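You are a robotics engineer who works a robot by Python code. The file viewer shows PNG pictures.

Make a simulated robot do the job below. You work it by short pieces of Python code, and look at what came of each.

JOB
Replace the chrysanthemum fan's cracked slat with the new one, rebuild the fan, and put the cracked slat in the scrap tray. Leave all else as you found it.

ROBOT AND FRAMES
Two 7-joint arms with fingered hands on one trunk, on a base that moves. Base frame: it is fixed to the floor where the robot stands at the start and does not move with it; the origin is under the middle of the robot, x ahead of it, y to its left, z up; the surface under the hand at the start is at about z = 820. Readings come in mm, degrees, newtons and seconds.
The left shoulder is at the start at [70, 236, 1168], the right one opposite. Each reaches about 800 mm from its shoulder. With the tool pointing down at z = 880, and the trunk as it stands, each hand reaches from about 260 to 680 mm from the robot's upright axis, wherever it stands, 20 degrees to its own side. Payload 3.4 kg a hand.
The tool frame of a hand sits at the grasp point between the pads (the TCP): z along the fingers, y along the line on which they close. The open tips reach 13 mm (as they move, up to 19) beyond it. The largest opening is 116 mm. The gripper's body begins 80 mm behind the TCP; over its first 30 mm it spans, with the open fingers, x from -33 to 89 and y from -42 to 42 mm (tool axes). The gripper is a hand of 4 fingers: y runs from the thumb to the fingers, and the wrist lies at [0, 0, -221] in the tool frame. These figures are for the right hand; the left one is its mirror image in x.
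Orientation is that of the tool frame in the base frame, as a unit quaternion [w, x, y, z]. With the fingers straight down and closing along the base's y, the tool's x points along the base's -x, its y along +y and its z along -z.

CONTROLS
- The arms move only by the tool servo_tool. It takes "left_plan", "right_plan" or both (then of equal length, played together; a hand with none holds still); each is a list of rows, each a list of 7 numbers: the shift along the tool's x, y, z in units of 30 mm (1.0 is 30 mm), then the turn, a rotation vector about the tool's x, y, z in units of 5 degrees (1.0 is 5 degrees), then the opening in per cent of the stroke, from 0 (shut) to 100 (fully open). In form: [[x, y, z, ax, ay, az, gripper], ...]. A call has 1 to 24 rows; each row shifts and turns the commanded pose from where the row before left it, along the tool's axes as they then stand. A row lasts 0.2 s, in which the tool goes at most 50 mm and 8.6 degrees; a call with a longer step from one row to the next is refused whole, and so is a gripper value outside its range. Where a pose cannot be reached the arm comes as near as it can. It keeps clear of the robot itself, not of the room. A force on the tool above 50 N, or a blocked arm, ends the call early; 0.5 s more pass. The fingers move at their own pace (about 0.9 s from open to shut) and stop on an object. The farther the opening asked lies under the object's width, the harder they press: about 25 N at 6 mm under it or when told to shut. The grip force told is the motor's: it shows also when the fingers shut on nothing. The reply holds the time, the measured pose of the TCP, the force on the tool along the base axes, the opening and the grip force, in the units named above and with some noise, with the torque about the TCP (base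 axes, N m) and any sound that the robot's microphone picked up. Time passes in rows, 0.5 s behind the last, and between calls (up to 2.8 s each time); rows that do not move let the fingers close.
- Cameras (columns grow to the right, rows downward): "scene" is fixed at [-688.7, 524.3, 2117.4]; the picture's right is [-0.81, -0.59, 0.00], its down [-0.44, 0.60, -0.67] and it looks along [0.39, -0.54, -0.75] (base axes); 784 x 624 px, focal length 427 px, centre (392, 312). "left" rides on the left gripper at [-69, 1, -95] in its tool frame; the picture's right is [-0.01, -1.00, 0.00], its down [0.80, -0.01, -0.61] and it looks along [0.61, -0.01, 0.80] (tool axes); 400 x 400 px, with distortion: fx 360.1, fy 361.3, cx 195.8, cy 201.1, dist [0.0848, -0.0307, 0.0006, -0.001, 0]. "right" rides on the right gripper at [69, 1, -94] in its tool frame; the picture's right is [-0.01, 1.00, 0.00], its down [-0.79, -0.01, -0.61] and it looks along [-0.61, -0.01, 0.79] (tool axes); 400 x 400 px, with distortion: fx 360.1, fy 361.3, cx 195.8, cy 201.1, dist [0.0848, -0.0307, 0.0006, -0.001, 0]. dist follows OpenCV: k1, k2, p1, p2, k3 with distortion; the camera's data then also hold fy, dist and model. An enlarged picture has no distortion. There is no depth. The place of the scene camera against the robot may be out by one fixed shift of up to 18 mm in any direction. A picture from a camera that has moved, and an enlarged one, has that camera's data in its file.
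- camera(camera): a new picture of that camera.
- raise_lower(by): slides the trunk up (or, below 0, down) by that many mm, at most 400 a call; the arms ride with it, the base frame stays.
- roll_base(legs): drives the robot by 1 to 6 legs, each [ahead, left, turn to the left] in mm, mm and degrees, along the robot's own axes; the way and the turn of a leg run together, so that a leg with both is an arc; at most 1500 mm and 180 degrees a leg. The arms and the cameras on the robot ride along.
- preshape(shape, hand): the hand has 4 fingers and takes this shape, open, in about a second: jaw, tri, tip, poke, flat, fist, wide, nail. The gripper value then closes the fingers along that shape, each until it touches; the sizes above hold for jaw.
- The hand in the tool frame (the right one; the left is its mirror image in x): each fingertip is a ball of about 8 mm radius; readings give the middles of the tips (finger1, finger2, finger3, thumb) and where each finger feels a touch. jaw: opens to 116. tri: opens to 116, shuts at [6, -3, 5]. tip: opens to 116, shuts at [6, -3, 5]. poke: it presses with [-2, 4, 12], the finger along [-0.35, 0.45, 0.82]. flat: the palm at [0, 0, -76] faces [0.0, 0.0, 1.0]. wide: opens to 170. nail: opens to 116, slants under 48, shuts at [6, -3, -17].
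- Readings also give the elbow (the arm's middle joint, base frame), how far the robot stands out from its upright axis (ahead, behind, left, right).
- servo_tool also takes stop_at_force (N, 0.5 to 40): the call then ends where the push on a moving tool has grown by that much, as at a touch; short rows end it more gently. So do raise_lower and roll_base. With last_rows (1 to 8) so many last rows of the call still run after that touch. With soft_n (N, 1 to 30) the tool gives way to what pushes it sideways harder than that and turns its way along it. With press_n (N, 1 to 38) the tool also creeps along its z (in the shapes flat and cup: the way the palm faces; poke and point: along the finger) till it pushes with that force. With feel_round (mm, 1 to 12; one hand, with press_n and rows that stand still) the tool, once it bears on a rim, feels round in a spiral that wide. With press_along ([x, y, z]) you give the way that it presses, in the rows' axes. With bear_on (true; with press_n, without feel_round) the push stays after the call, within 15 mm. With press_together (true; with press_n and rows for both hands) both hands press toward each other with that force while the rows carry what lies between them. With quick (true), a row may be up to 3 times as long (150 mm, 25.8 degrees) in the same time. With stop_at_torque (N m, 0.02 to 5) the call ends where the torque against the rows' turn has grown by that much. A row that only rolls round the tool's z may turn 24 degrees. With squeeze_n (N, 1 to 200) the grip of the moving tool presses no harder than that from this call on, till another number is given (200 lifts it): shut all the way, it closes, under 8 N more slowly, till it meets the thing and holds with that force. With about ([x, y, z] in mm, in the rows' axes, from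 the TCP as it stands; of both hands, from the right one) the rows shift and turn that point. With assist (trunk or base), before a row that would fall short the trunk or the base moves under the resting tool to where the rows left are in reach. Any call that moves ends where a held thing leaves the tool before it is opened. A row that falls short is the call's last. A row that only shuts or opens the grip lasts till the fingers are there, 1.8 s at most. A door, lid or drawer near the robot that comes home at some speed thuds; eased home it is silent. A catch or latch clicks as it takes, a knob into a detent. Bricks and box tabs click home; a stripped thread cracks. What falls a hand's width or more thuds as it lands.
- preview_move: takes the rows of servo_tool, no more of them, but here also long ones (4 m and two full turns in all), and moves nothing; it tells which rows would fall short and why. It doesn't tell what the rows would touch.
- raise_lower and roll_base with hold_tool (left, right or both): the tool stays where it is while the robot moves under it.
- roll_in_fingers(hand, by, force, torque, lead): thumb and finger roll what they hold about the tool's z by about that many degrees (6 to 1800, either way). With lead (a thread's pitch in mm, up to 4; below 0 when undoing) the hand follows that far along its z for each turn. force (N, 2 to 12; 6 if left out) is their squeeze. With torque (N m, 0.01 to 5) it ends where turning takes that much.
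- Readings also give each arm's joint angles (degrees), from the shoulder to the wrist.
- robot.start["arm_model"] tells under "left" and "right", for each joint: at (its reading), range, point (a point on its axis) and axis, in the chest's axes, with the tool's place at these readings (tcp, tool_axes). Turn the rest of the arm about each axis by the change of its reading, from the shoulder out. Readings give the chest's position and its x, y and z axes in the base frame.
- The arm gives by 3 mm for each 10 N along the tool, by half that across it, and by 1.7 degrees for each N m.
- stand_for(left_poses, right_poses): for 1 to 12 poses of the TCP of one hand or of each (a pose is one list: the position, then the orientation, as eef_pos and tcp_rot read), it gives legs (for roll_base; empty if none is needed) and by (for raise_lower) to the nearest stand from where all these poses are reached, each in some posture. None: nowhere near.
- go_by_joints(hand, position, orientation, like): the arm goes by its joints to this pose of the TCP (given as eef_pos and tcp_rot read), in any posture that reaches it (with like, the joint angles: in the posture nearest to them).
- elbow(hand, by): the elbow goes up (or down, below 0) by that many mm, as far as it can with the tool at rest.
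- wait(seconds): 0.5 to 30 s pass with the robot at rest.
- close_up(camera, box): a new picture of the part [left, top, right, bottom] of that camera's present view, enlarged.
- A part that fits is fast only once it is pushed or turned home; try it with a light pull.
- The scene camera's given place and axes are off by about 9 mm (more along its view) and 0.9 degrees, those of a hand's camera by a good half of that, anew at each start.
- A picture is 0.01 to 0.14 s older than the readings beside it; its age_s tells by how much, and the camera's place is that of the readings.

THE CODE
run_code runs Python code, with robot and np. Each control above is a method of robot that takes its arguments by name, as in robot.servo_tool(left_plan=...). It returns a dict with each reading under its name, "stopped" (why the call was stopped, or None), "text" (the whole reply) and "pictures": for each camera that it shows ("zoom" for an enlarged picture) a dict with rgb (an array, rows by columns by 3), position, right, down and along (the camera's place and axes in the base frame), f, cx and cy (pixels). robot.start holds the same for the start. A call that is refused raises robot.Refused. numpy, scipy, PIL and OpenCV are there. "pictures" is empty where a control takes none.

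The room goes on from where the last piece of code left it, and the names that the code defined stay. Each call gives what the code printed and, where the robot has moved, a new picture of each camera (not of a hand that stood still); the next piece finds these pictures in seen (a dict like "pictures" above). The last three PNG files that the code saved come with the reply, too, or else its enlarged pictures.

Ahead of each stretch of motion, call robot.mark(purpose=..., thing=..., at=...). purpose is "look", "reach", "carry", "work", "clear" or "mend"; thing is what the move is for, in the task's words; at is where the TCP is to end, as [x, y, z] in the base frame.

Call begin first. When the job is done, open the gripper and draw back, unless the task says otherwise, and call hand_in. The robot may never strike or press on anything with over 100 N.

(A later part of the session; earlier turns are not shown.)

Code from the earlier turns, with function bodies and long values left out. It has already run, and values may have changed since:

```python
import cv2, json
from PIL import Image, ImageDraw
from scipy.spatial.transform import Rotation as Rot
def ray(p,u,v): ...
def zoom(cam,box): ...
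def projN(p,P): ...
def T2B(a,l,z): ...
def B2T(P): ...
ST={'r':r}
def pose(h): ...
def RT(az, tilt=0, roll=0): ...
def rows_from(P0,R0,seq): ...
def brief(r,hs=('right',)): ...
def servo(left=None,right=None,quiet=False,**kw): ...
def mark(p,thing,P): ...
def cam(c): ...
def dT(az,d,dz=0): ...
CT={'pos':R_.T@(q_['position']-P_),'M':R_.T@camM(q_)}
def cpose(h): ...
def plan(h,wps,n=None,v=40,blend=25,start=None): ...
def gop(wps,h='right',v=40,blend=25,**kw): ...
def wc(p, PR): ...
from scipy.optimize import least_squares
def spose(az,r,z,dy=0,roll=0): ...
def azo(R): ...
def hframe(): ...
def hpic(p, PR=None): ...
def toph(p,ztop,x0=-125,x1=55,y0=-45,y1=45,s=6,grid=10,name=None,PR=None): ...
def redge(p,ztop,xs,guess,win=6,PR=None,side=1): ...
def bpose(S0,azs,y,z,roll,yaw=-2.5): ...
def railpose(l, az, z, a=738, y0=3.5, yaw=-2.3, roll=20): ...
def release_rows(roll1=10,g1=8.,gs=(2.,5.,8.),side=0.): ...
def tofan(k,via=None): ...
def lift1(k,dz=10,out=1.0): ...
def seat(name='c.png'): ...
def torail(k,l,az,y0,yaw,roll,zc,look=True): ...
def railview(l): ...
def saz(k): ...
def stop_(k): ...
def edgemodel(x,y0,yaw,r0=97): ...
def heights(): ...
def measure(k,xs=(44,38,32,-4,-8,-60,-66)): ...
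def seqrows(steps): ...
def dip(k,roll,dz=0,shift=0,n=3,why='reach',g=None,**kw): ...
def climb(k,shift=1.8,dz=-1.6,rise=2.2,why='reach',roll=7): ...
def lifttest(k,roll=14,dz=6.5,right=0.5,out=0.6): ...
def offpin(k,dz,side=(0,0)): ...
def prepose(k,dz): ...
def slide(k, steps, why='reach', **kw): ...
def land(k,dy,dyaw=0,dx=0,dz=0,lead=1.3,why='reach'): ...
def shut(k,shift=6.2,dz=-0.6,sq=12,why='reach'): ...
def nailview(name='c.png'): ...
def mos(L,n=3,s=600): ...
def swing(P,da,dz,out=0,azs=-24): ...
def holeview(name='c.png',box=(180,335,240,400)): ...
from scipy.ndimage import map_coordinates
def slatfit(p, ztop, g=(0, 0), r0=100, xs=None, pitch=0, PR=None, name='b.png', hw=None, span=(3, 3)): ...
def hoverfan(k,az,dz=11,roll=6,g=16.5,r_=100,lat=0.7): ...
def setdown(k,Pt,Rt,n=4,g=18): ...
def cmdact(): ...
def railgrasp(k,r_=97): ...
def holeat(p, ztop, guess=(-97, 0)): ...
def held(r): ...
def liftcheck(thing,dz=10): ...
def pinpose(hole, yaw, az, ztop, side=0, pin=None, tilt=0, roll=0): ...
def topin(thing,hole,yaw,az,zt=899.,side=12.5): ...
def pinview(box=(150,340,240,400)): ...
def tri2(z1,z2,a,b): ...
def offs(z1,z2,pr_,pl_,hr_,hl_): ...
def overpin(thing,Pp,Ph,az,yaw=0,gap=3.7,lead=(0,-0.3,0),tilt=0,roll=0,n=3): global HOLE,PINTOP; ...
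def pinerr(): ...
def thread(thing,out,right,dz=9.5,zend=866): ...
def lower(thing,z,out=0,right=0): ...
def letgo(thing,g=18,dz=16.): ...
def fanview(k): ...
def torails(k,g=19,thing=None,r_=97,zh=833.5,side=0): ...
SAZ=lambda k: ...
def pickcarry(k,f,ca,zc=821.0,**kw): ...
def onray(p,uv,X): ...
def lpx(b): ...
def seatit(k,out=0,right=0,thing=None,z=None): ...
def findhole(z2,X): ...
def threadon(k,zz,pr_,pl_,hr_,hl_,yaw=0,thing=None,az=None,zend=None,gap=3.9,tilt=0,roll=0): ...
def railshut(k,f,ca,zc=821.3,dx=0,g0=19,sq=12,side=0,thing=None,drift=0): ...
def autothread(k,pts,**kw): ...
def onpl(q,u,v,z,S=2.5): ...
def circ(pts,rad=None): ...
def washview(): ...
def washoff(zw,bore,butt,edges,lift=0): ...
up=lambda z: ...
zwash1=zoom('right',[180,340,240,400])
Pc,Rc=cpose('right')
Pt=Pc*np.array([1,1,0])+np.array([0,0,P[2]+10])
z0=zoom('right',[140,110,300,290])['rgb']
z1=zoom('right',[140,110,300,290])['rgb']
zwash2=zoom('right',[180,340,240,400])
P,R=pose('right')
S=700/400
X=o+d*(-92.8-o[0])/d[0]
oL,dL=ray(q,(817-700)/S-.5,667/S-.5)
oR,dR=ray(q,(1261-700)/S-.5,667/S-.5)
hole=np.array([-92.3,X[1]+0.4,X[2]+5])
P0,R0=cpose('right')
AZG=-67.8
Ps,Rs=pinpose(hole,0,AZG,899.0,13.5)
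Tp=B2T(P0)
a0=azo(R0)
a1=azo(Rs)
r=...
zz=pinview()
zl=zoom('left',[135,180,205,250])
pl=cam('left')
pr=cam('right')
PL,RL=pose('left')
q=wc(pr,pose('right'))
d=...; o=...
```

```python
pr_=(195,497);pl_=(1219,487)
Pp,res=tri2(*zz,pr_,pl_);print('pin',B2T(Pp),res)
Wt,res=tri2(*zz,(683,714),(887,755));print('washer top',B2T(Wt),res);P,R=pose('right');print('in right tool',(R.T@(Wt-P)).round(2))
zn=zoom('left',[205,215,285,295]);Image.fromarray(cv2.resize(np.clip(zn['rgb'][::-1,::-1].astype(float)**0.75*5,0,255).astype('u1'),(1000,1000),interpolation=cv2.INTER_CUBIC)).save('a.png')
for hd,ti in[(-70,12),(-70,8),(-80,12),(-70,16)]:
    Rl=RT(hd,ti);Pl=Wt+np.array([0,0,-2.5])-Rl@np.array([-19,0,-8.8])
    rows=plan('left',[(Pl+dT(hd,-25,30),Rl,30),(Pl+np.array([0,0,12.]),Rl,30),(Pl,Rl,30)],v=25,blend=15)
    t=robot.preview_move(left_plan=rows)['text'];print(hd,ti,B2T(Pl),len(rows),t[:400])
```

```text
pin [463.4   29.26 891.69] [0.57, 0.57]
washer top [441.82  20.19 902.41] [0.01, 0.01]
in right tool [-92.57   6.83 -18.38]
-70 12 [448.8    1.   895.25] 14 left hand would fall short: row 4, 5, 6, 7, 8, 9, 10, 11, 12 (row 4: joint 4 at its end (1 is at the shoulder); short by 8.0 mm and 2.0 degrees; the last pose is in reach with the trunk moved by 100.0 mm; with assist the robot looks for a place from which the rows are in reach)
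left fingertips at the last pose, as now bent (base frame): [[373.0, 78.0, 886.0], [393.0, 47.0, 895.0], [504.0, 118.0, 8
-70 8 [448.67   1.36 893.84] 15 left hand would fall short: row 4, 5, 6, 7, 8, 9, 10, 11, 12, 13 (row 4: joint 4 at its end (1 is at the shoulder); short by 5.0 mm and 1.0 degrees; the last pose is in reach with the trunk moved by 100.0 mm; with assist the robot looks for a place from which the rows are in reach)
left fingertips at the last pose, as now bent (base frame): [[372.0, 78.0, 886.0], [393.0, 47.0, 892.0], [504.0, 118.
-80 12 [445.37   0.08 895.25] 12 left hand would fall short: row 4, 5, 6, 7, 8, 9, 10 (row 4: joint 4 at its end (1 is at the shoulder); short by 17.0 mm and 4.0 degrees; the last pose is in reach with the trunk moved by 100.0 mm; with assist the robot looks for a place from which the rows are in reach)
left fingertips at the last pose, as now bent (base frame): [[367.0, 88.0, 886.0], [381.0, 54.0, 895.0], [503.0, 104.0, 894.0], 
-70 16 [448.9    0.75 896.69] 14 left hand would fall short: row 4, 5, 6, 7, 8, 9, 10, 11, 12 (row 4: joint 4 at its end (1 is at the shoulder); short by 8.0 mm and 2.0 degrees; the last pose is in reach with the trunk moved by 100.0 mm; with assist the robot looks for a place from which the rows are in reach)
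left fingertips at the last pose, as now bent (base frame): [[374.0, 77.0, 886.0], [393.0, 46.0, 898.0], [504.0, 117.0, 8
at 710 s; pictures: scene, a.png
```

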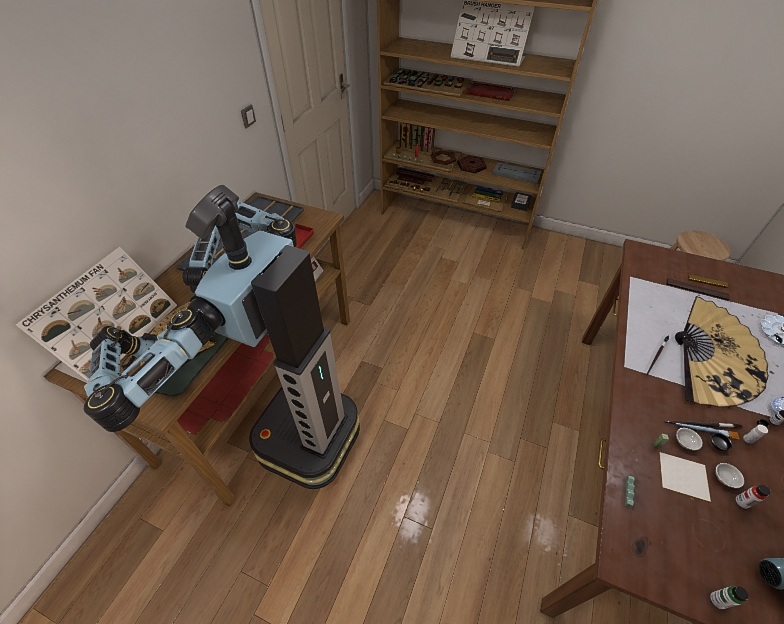

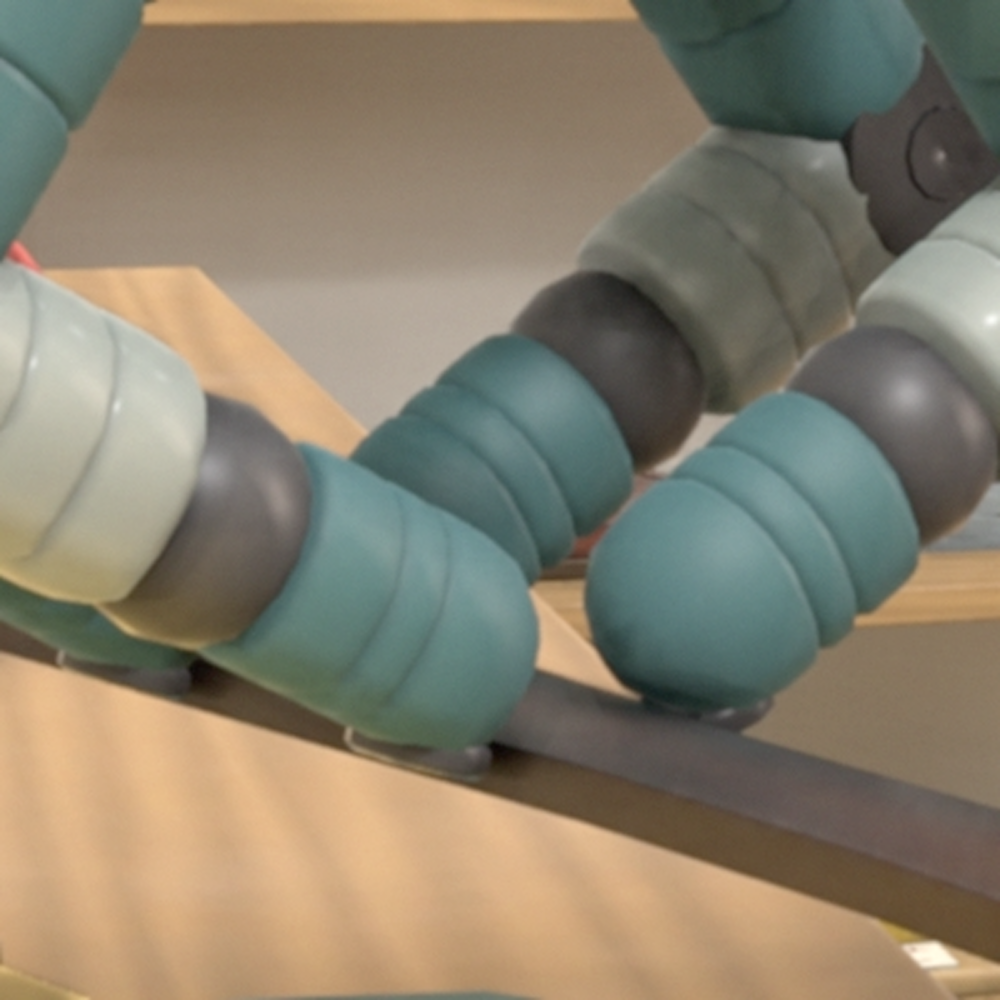

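```python
def ellfit(p,q,C0,rad=8.15,arcs=None,show=None):
    # edge points of the washer's top face near the projection of a level circle, then a 3D circle fit (level hand frame)
    im=cv2.GaussianBlur(p['rgb'].astype('f4').sum(2),(0,0),0.8);x=np.r_[C0,0,0]
    th=np.radians(np.arange(0,360,4.))
    def pts(x,r=rad):
        M=Rot.from_euler('xy',x[3:5],degrees=True).as_matrix()
        return x[:3]+np.stack([r*np.cos(th),r*np.sin(th),0*th],1)@M.T
    for it,w in enumerate((9,5,3)):
        U=np.stack(projN(q,pts(x)),1);N=np.stack(projN(q,pts(x,rad+.01)),1)-U;Tn=np.roll(U,-1,0)-np.roll(U,1,0);Nn=np.stack([Tn[:,1],-Tn[:,0]],1);Nn/=np.linalg.norm(Nn,axis=1)[:,None];Nn*=np.sign((Nn*N).sum(1))[:,None]
        s=np.arange(-w,w+.01,.25);G=U[:,None]+s[None,:,None]*Nn[:,None]
        V=map_coordinates(im,[G[...,1],G[...,0]],order=1,mode='nearest');D=-np.gradient(V,axis=1);j=D.argmax(1);E=U+s[j][:,None]*Nn
        ok=(E[:,1]<396)&(E[:,0]<396)&(E[:,0]>3)&(D.max(1)>2)
        f=lambda x:(((np.stack(projN(q,pts(x)),1)-E)*Nn).sum(1))[ok]
        o=least_squares(f,x,loss='soft_l1',f_scale=.5);x=o.x
    return x.round(2),float(np.sqrt(np.mean(o.fun**2))),int(ok.sum())
zq=zoom('right',[200,355,255,400]);print(ellfit(zq,hpic(zq),np.array([-92.57,6.83,-18.38])))
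P,R=pose('right');print(np.degrees(Rot.from_matrix(RT(azo(R)).T@R).as_rotvec()))
zt=zoom('left',[280,215,350,265]);Image.fromarray(cv2.resize(np.clip(zt['rgb'][::-1,::-1].astype(float)**0.75*5,0,255).astype('u1'),(1000,1000),interpolation=cv2.INTER_CUBIC)).save('a.png')
Image.fromarray(cv2.resize(zq['rgb'],(800,800))).save('b.png')
```

```text
(array([-91.79,   6.7 , -18.77,  -0.43,  -0.52]), 0.2581500487757485, 80)
[-0.26  0.    0.  ]
at 710 s; pictures: a.png, b.png
```

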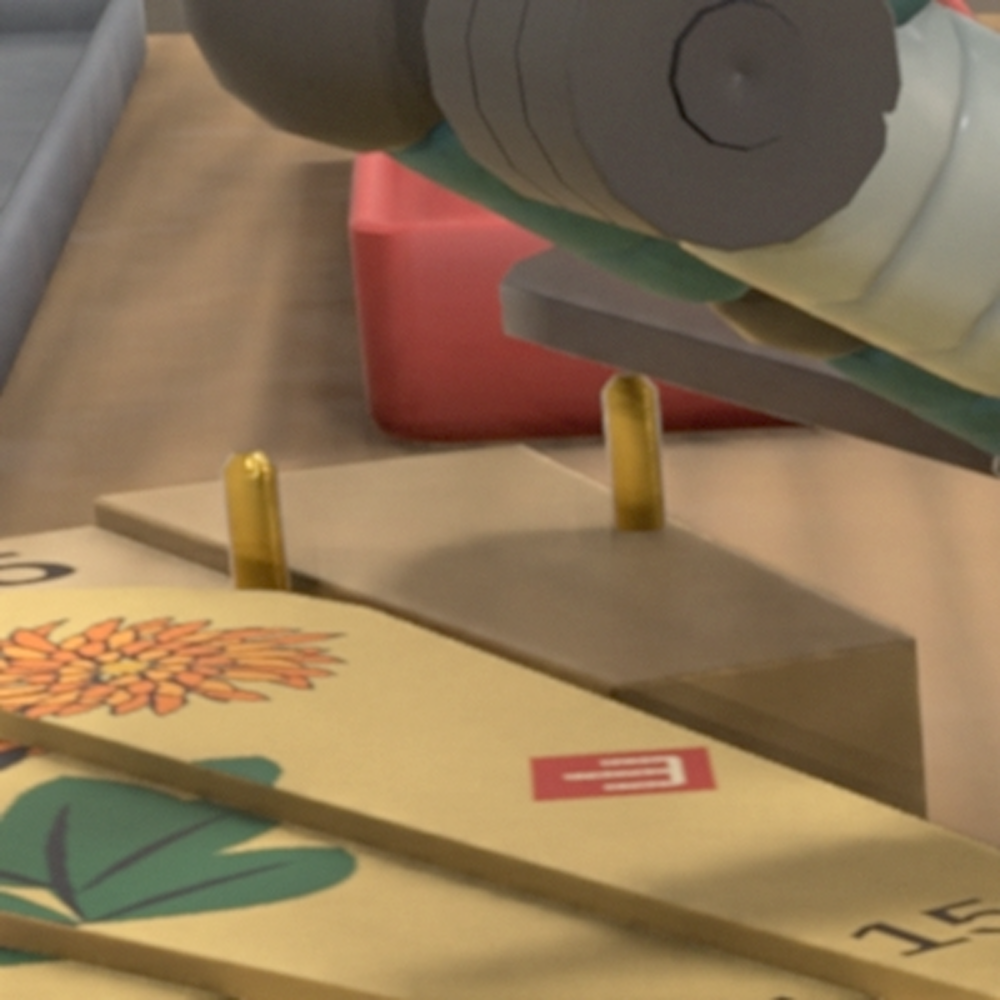

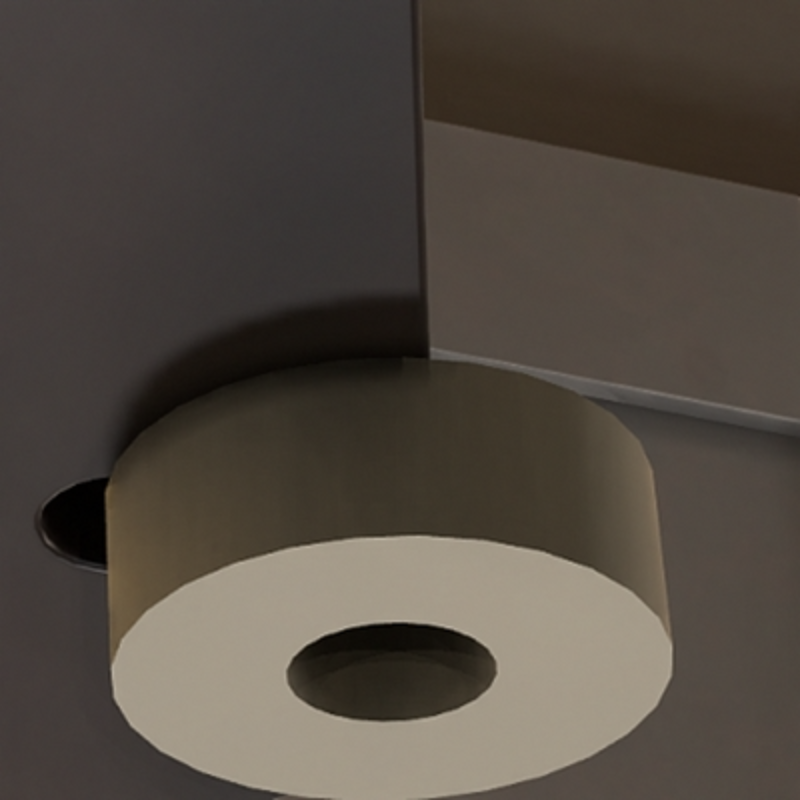

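```python
P,R=pose('right');H=RT(azo(R))
def lray(p,u,v,S=2.5): return ray(p,(1000-u)/S-.5,(1000-v)/S-.5)
o,d=lray(zt,507,332);oo,dd=H.T@(o-P),H.T@d
for x in(110,115,120):
    s=(x-oo[0])/dd[0];print('tip underside',(oo+s*dd).round(1),B2T(o+s*d))
for uv in[(630,376),(250,452),(638,528)]:
    o,d=lray(zt,*uv);s=np.linspace(300,520,2201);X=o+s[:,None]*d;rr=np.linalg.norm((X-Pp)[:,:2],axis=1);i=np.argmin(abs(rr-197)+1e3*(s<380));v=B2T(X[i])-B2T(Pp);print('peg',B2T(X[i]),'az',np.degrees(np.arctan2(v[1],v[0])).round(1))
```

```text
tip underside [110.   -9.4  -6.6] [ 534.14 -160.84  890.56]
tip underside [115.   -7.3  -5.6] [ 534.19 -166.23  889.6 ]
tip underside [120.   -5.3  -4.6] [ 534.24 -171.62  888.64]
peg [ 525.59 -157.64  887.38] az -71.6
peg [ 552.43 -146.48  885.29] az -63.1
peg [ 525.99 -157.55  875.73] az -71.5
at 710 s; pictures: none, as the robot has not moved
```

```python
WT=np.array([-92.57,6.83,-18.38]);AZ=-67.5;PINTOP=Pp.copy()
Rt=RT(AZ,2.2,-0.3);Pt=PINTOP*np.array([1,1,0])+dT(AZ-90,-13.5,903.9)-Rt@WT
mark('mend','washer on the top guard',Pt)
rows=plan('right',[(Pt,Rt,0)],n=18);print(np.abs(np.array(rows)[:,:3]).max(0)*30)
r=servo(right=rows);print(r['right_fingertips']);cmdact()
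def pv2(box=(175,330,265,400),lb=(180,170,250,240)):
    z1=zoom('right',box);z2=zoom('left',lb)
    Image.fromarray(np.hstack([cv2.resize(z1['rgb'],(800,800)),cv2.resize(z2['rgb'],(800,800))])).save('c.png');return z1,z2
zz=pv2()
```

```text
[0.04 2.46 0.28]
right T [518.41 -48.46 889.7 ] az -67.9 zax [ 0.02 -0.03 -1.  ] F [0.1, -0.1, 0.3] w 10.7 gf 11.9 q [95.2, 10.8, -104.1, 115.5, -91.3, 78.0, 81.7]
t 713.8 stopped: None ['right_touch: [[22.7, 10.0, -9.9], [-14.0, 8.1, -9.6], [-13.7, -7.7, -10.5], [23.6, -11.8, -9.6]]', "right joints allow a turn about the tool's z of: [90.0, -250.0]"]
[[19.0, 11.8, -18.1], [-19.8, 10.9, -19.2], [-19.7, -11.4, -19.6], [19.6, -13.3, -18.1]]
cmd-act (out,right,up) [-0.   0.2 -0.9]
at 714 s; pictures: scene, right, c.png
```

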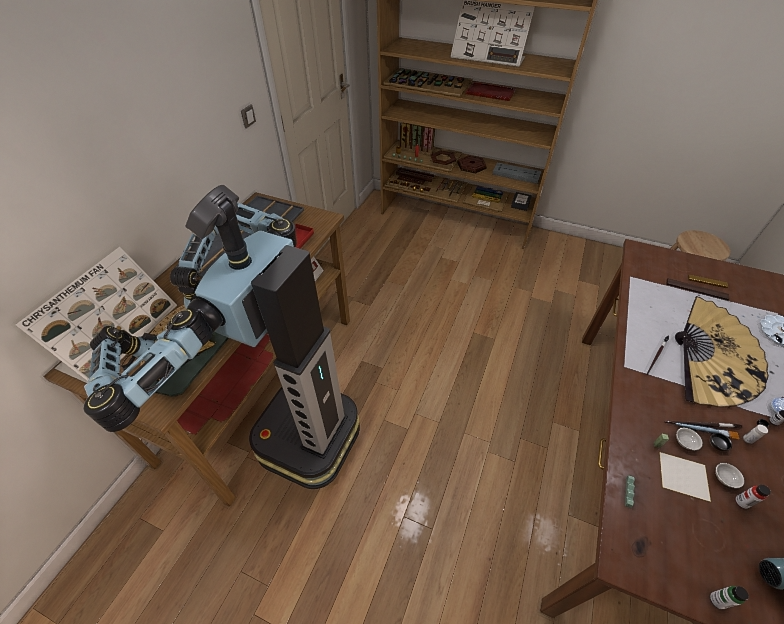

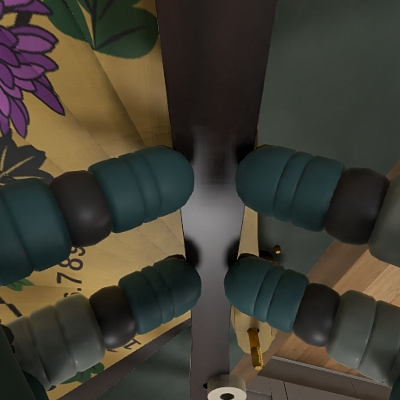

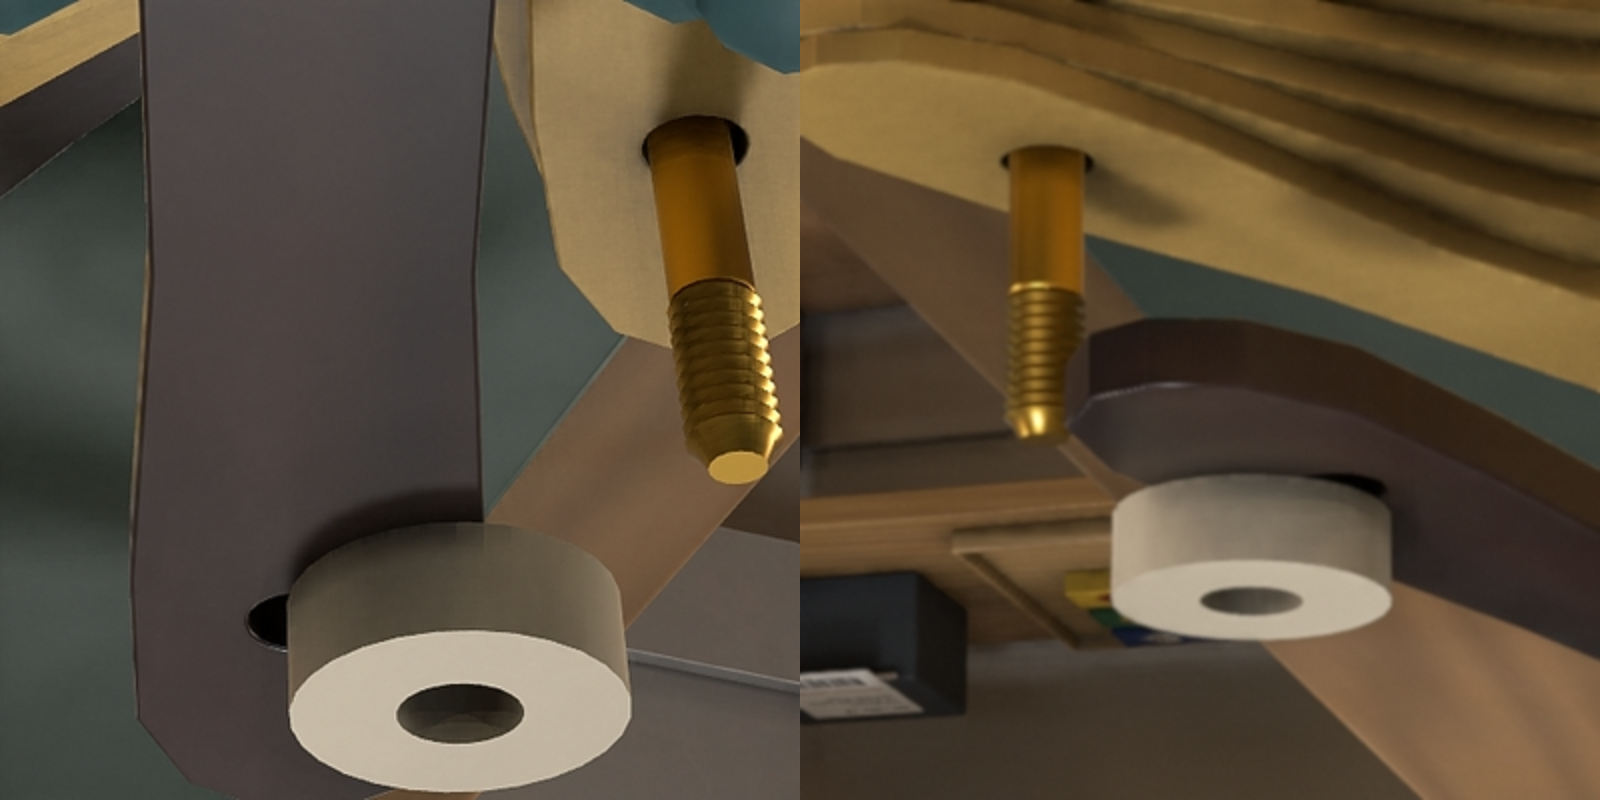

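```python
Pp,Pw=offs(*zz,(738,467),(1037,434),(460,713),(1251,600))
P,R=pose('right');q=hpic(zz[0]);S=2
# guard hole (left rim seen) and guard edges in the level hand frame
zt_=(RT(azo(R)).T@(Pw-P))[2]+5
f=lambda u,v:onpl(q,u,v,zt_,S=2).round(2)
print('hole left rim',f(247,621),'edges',f(134,582),f(483,505),f(136,718),'washer',(RT(azo(R)).T@(Pw-P)).round(2))
zt=zoom('left',[310,205,390,265]);Image.fromarray(cv2.resize(np.clip(zt['rgb'][::-1,::-1].astype(float)**0.75*5,0,255).astype('u1'),(1000,1000),interpolation=cv2.INTER_CUBIC)).save('a.png')
```

```text
pin [462.69  30.32 892.01] [0.04, 0.04] hole [476.94  35.65 904.5 ] [0.05, 0.05] tool [-92.9   6.9 -18.2] pin-hole out -0.4 right 15.2 up -12.5
hole left rim [-94.16  -3.32] edges [-90.31  -8.84] [-83.81   7.92] [-103.59   -9.01] washer [-93.52   6.84 -14.8 ]
at 714 s; pictures: a.png
```

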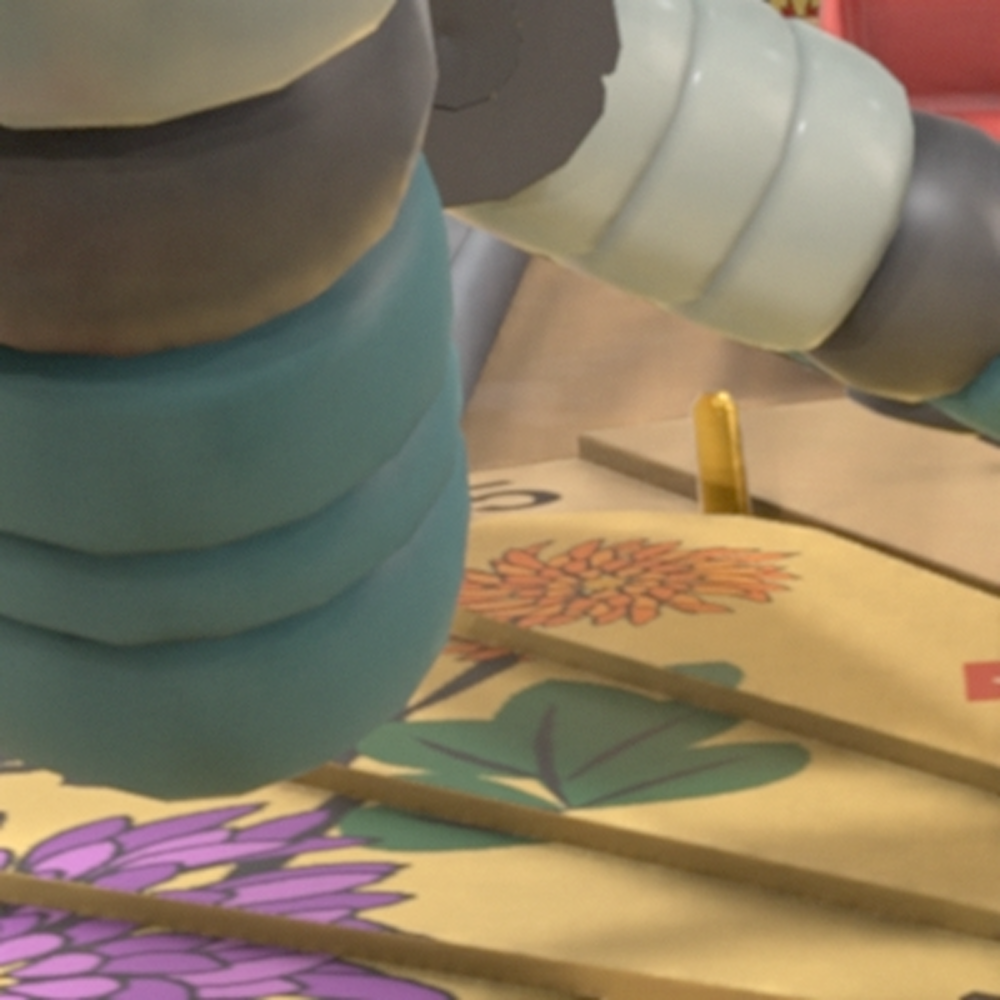

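```python
def nudge(out,right,up,n,purpose='mend',thing='washer on the top guard',dtilt=0,**kw):
    Pc,Rc=cpose('right');az=azo(Rc);Pt=Pc+dT(az,out)+dT(az-90,right,up);Rt=Rc
    if dtilt:
        Rt=Rc@Rot.from_euler('y',dtilt,degrees=True).as_matrix();Pt=Pt+Rc@WT-Rt@WT
    mark(purpose,thing,Pt)
    r=servo(right=plan('right',[(Pt,Rt,0)],n=n,start=(Pc,Rc)),**kw);cmdact();return r
r=nudge(-0.8,2.3,-11.3,6,stop_at_force=3)
zz=pv2(lb=(180,160,250,230))
```

```text
right T [516.75 -49.93 878.2 ] az -67.9 zax [ 0.02 -0.03 -1.  ] F [-0.2, 0.1, 0.4] w 10.7 gf 12.0 q [94.2, 10.4, -105.4, 115.3, -92.9, 77.0, 82.2]
t 715.4 stopped: None ['right_touch: [[23.8, 10.6, -9.8], [-14.7, 8.7, -10.2], [-14.0, -9.2, -11.5], [23.4, -10.2, -9.8]]', "right joints allow a turn about the tool's z of: [90.0, -250.0]"]
cmd-act (out,right,up) [-1.5  0.9 -0.4]
at 715 s; pictures: scene, right, c.png
```

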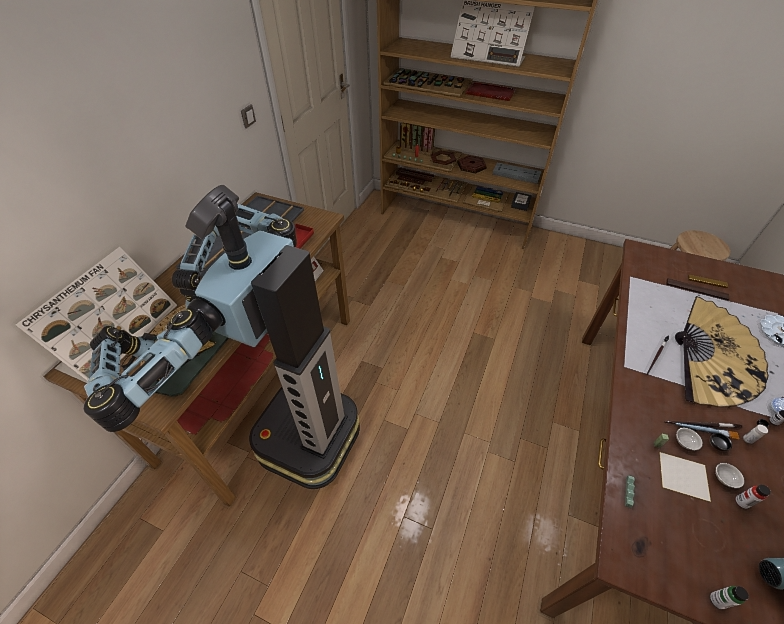

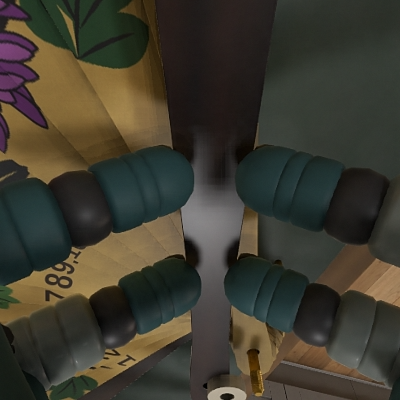

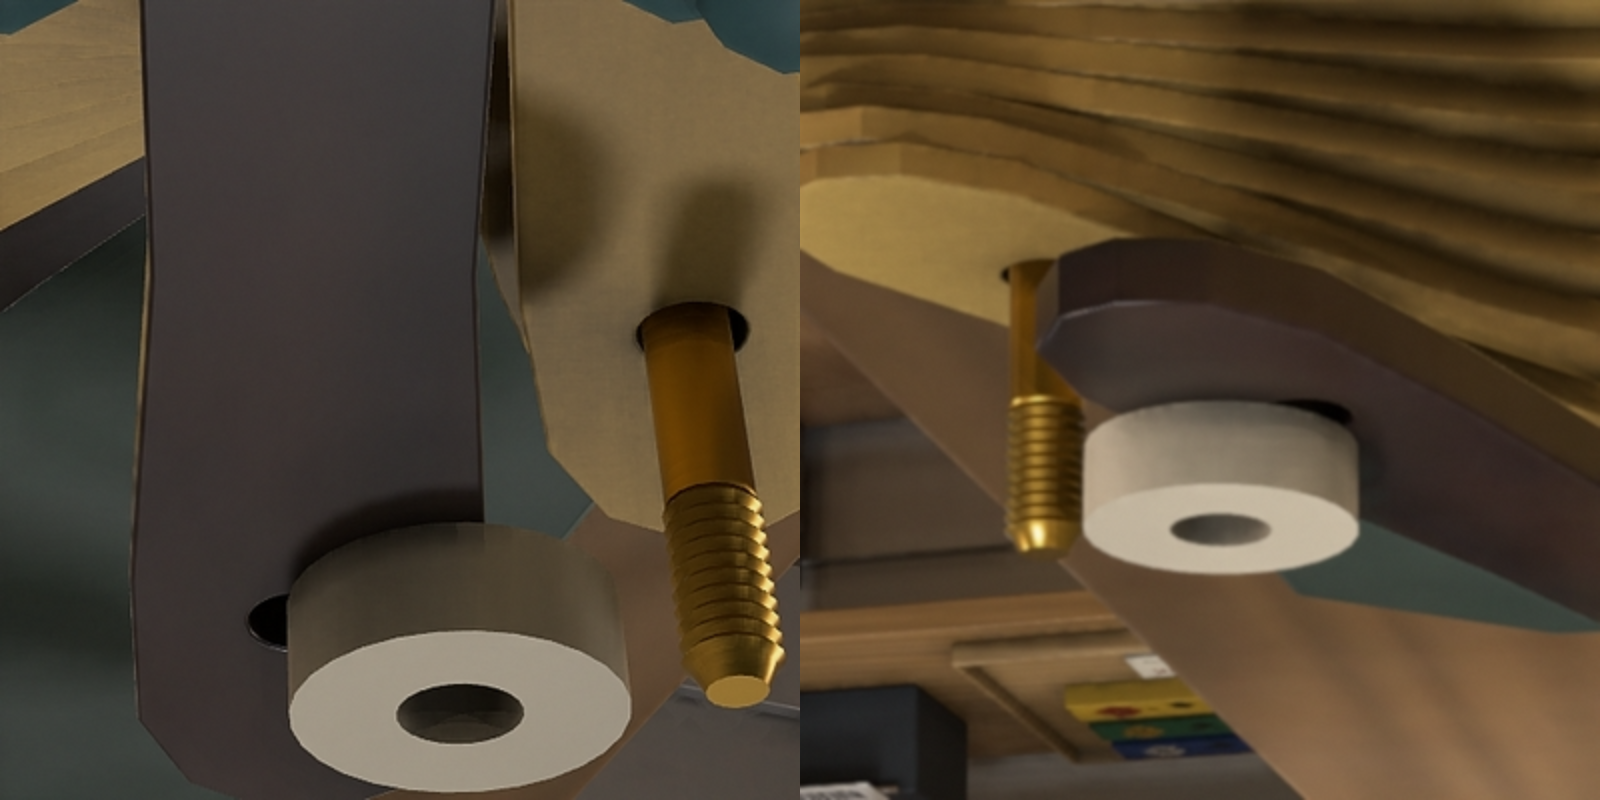

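```python
Pp,Pw=offs(*zz,(737,691),(1043,547),(460,713),(1221,529))
P,R=pose('right');H=RT(azo(R));print('pin',(H.T@(Pp-P)).round(2),'washer',(H.T@(Pw-P)).round(2))
q=hpic(zz[0]);Wl=H.T@(Pw-P);f=lambda u,v:onpl(q,u,v,Wl[2]+5,S=2).round(2);print('hole left rim',f(247,621),'left edge',f(134,621))
```

```text
pin [462.72  29.53 891.76] [0.18, 0.18] hole [475.08  34.4  892.95] [0.16, 0.16] tool [-93.2   7.  -18.2] pin-hole out -0.1 right 13.3 up -1.2
pin [-93.94  20.23 -13.56] washer [-93.8    6.94 -14.75]
hole left rim [-94.26  -3.32] left edge [-94.09  -8.91]
at 715 s; pictures: none, as the robot has not moved
```

```python
r=nudge(0.5,5.6,0,5,stop_at_force=2.5)
zz=pv2(lb=(180,160,250,230))
```

```text
right T [509.18 -51.72 877.9 ] az -67.9 zax [ 0.02 -0.03 -1.  ] F [0.4, 0.8, -0.3] w 10.7 gf 11.8 q [94.2, 10.7, -105.5, 116.7, -93.2, 77.0, 83.3]
t 716.8 stopped: None ['right_touch: [[23.3, 10.3, -10.0], [-13.9, 8.2, -9.8], [-14.1, -9.0, -10.8], [23.2, -11.0, -10.2]]', "right joints allow a turn about the tool's z of: [90.0, -250.0]"]
cmd-act (out,right,up) [ 0.5 -1.3 -0.1]
at 717 s; pictures: scene, right, c.png
```

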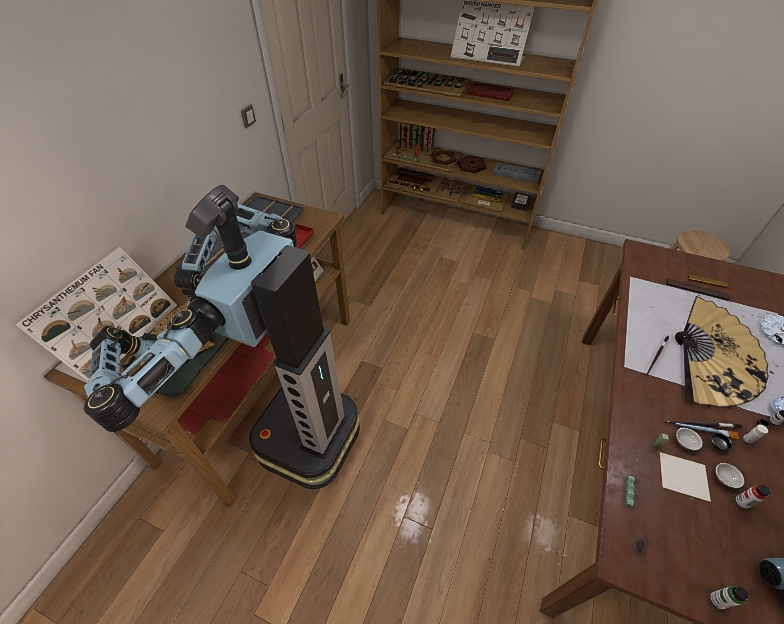

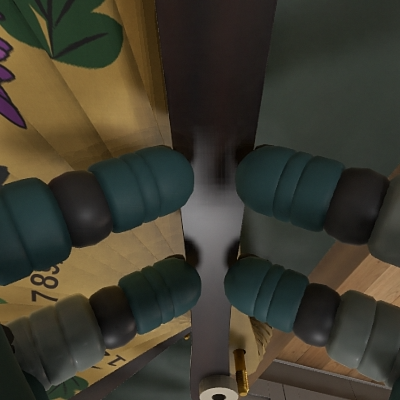

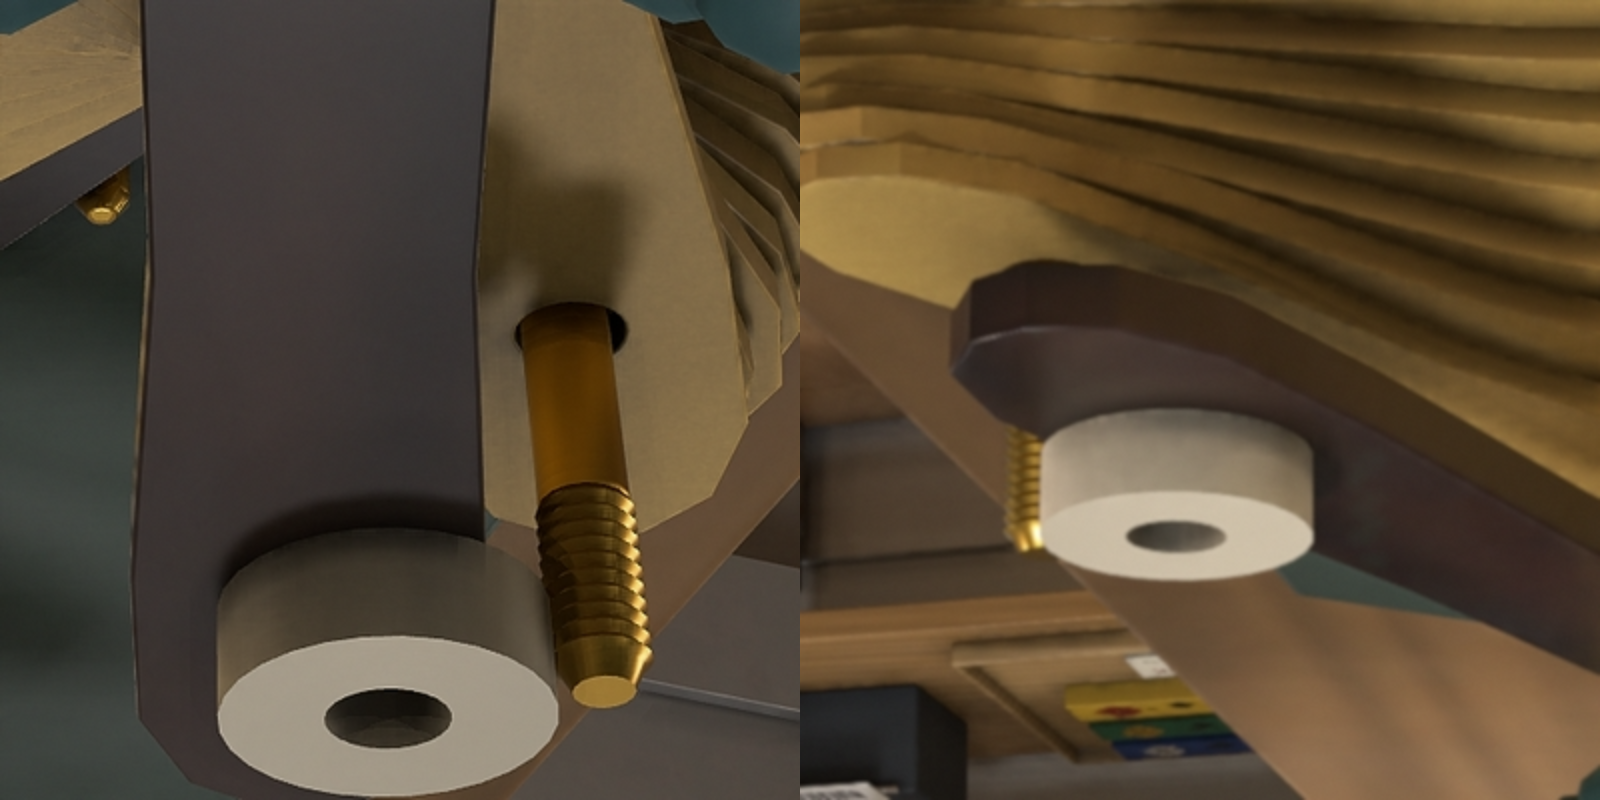

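```python
r=nudge(0.3,3.2,0,4,stop_at_force=2.0)
zz=pv2(box=(180,340,240,400),lb=(170,160,240,230))
```

```text
right T [507.37 -52.95 877.5 ] az -67.9 zax [ 0.02 -0.03 -1.  ] F [0.0, -0.6, -0.3] w 10.7 gf 11.7 q [94.2, 10.8, -105.7, 117.2, -93.5, 76.9, 83.8]
t 717.9 stopped: None ['right_touch: [[23.1, 10.2, -9.7], [-13.5, 7.2, -10.3], [-14.5, -9.2, -10.7], [23.3, -10.6, -10.2]]', "right joints allow a turn about the tool's z of: [90.0, -250.0]"]
cmd-act (out,right,up) [ 0.4 -0.5  0.3]
at 718 s; pictures: scene, c.png
```

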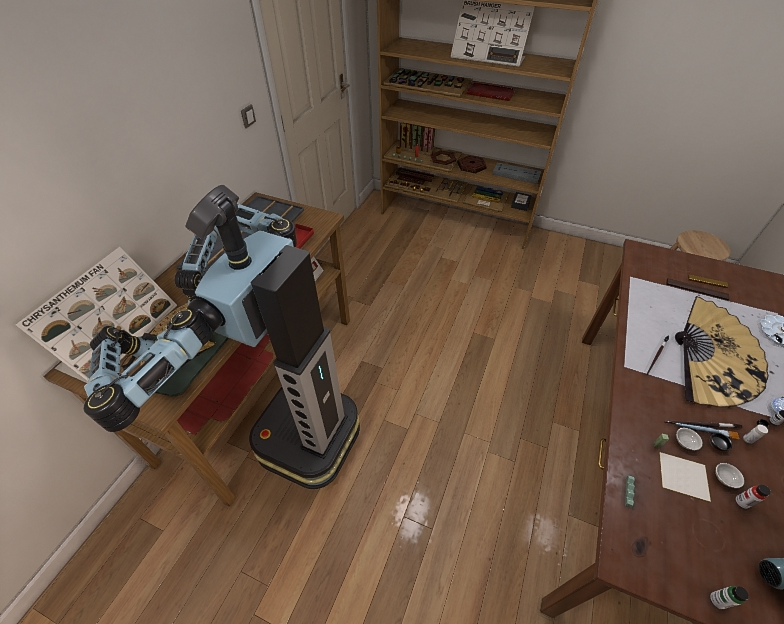

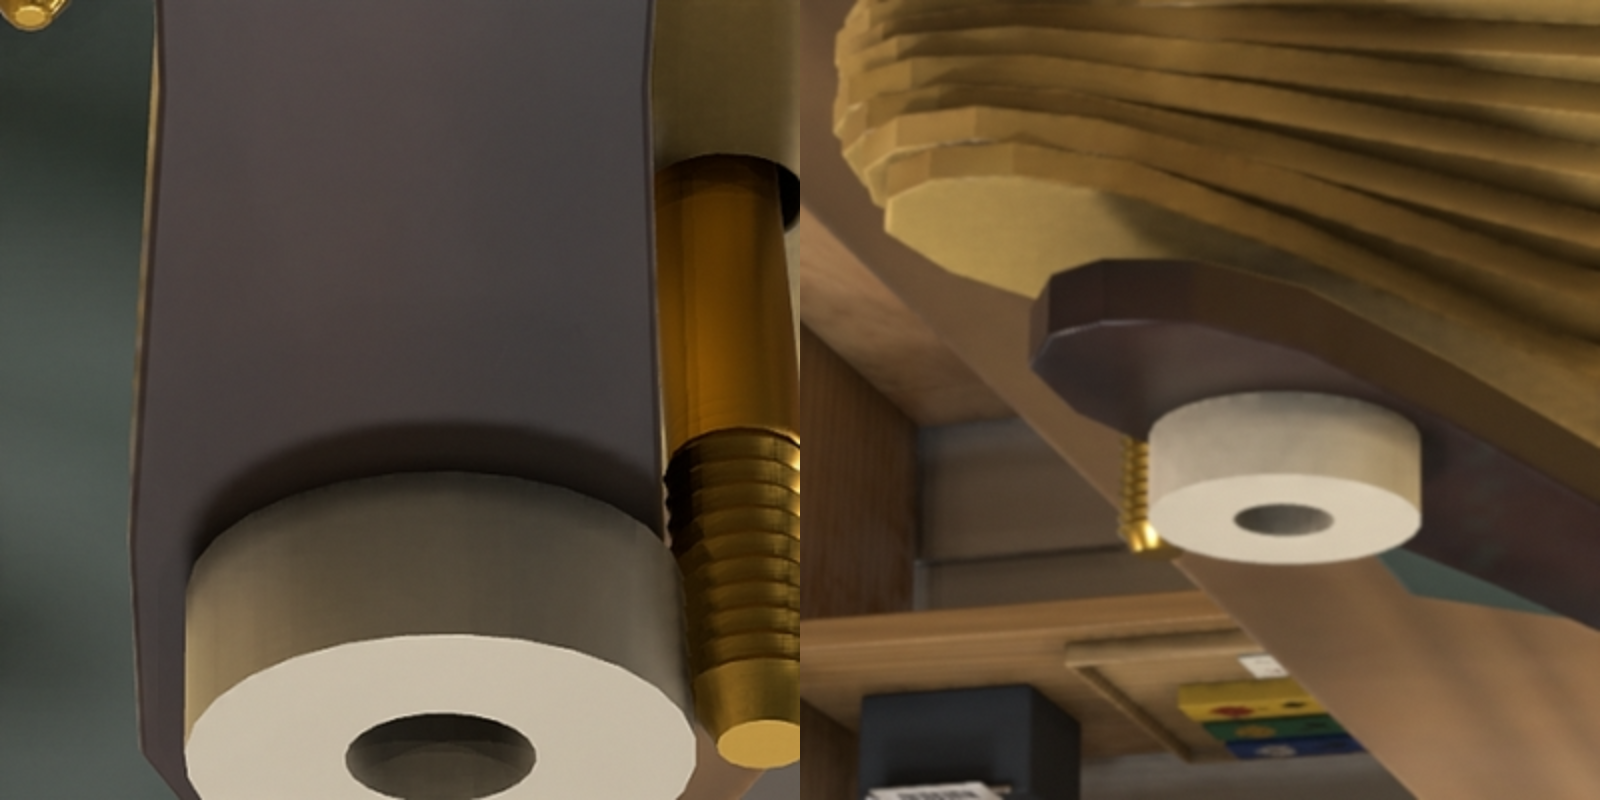

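```python
Pp,Pw=offs(*zz,(757,743),(1157.3,547),(441,757),(1284,519))
P,R=pose('right');PINTOP=Pp.copy();WT=R.T@(Pw-P);print(WT)
zref=zz;PwRef=Pw.copy()
WT2=WT+np.array([0,-0.5,0])   # after the last fraction of push
Pc,Rc=cpose('right');az=azo(Rc);dca=Pc-P
Rt=RT(-67.5,1.0,-0.2);Pt=PINTOP*np.array([1,1,0])+dT(az-90,0.25,PINTOP[2]+8.4+2.0)-Rt@WT2
p1=Pc+dT(az-90,0.8);p2=Pc+dT(az-90,-0.6,1.0);p3=Pc+dT(az-90,-0.8,4.);p4=Pc+dT(az-90,-0.5,7.)
rows=rows_from(Pc,Rc,[(Pc+dT(az-90,0.4),Rc,0),(p1,Rc,0),(p1,Rc,0),(Pc+dT(az-90,-0.3),Rc,0),(p2,Rc,0),(p3,Rc,0),(p4,Rc,0)])
p5=Pc+dT(az-90,0.3,9.8)
rows+=rows_from(p4,Rc,[(p5,Rc,0)])+plan('right',[(Pt,Rt,0)],n=6,start=(p5,Rc))
print(B2T(Pc),B2T(Pt));mark('carry','top guard with the washer',Pt)
r=servo(right=rows);cmdact()
zz=pv2(box=(180,340,240,400),lb=(170,172,240,242))
```

```text
pin [462.44  29.42 892.  ] [0.59, 0.59] hole [471.5   33.69 892.2 ] [0.38, 0.38] tool [-93.2   0.7 -18.1] pin-hole out 0.6 right 10.0 up -0.2
[-93.17   0.71 -18.13]
[507.98 -53.14 877.77] [498.11 -56.97 885.9 ]
right T [499.39 -57.01 885.4 ] az -67.4 zax [ 0.01 -0.02 -1.  ] F [1.5, -0.7, -0.6] w 10.7 gf 12.4 q [96.3, 12.1, -105.1, 120.3, -91.7, 76.2, 84.6]
t 720.9 stopped: None ['right_touch: [[22.7, 10.2, -10.1], [-14.3, 7.3, -10.1], [-14.5, -9.1, -10.1], [22.8, -11.2, -9.7]]', "right joints allow a turn about the tool's z of: [90.0, -250.0]"]
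cmd-act (out,right,up) [-0.3  1.5  0.6]
at 721 s; pictures: scene, right, c.png
```

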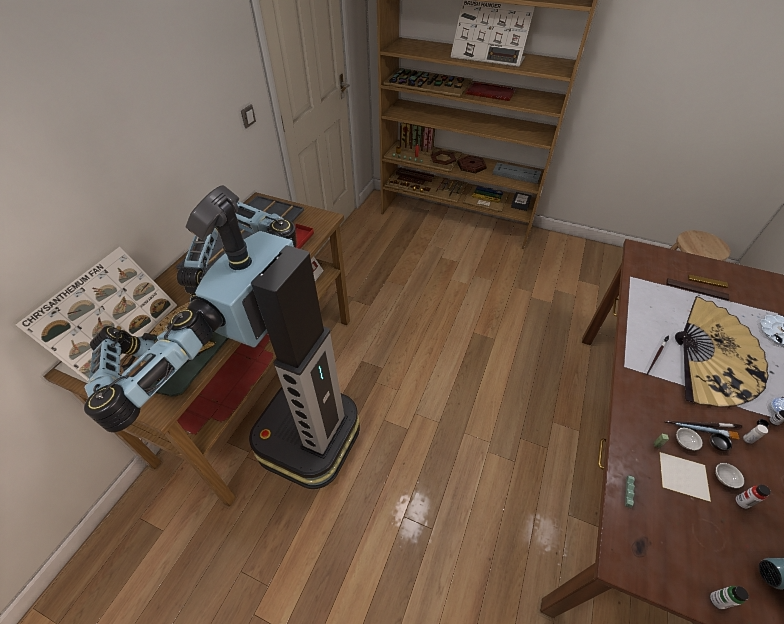

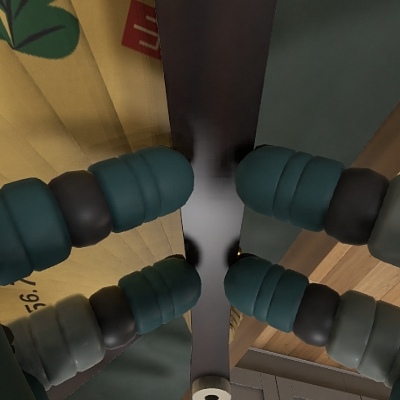

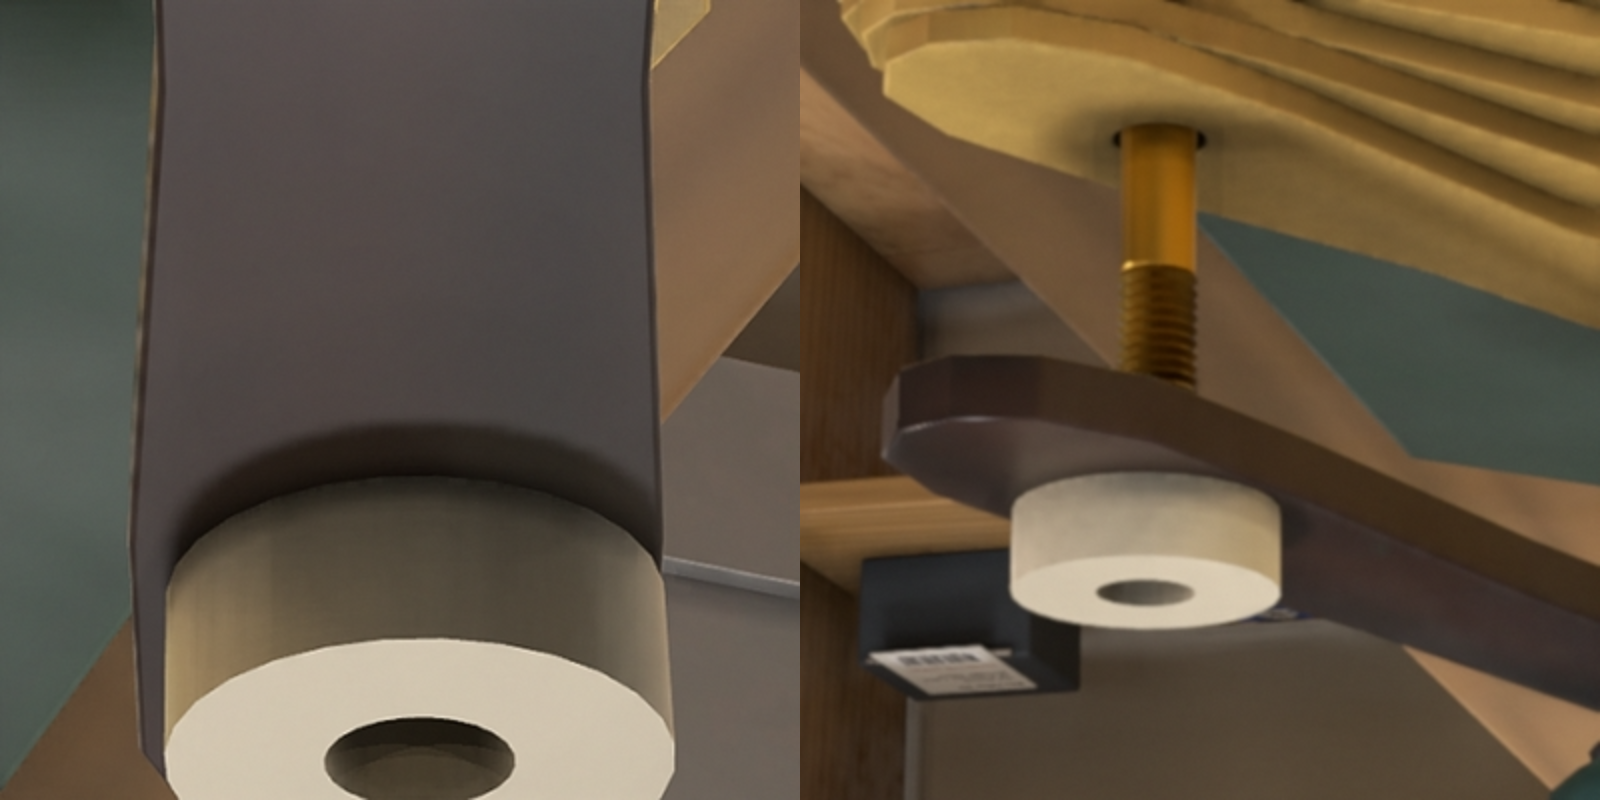

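```python
Pw,res=tri2(*zz,(420,761),(1145.5,592));P,R=pose('right');az=azo(R)
pins=np.mean([T2B(463.4,29.26,891.69),T2B(462.69,30.32,892.01),T2B(462.72,29.53,891.76),T2B(462.44,29.42,892.0)],0)
Pp=onray(zref[1],lpx((1157.3,547)),pins)
for nm,W in(('tri',Pw),('read',P+R@(WT+np.array([0,-.65,0]))),('leftray',onray(zz[1],lpx((1145.5,592)),P+R@(WT+np.array([0,-.65,0]))))):
    d=Pp-W;print(nm,B2T(W),'pin-washer out %.2f right %.2f up %.2f'%(d@dT(az,1),d@dT(az-90,1),d[2]))
print(res,B2T(Pp))
```

```text
tri [462.66  29.49 902.31] pin-washer out -0.05 right -0.32 up -10.64
read [463.43  29.32 901.6 ] pin-washer out -0.50 right 0.33 up -9.93
leftray [462.18  29.4  902.71] pin-washer out 0.05 right -0.79 up -11.04
[0.62, 0.62] [462.94  29.66 891.67]
at 721 s; pictures: none, as the robot has not moved
```

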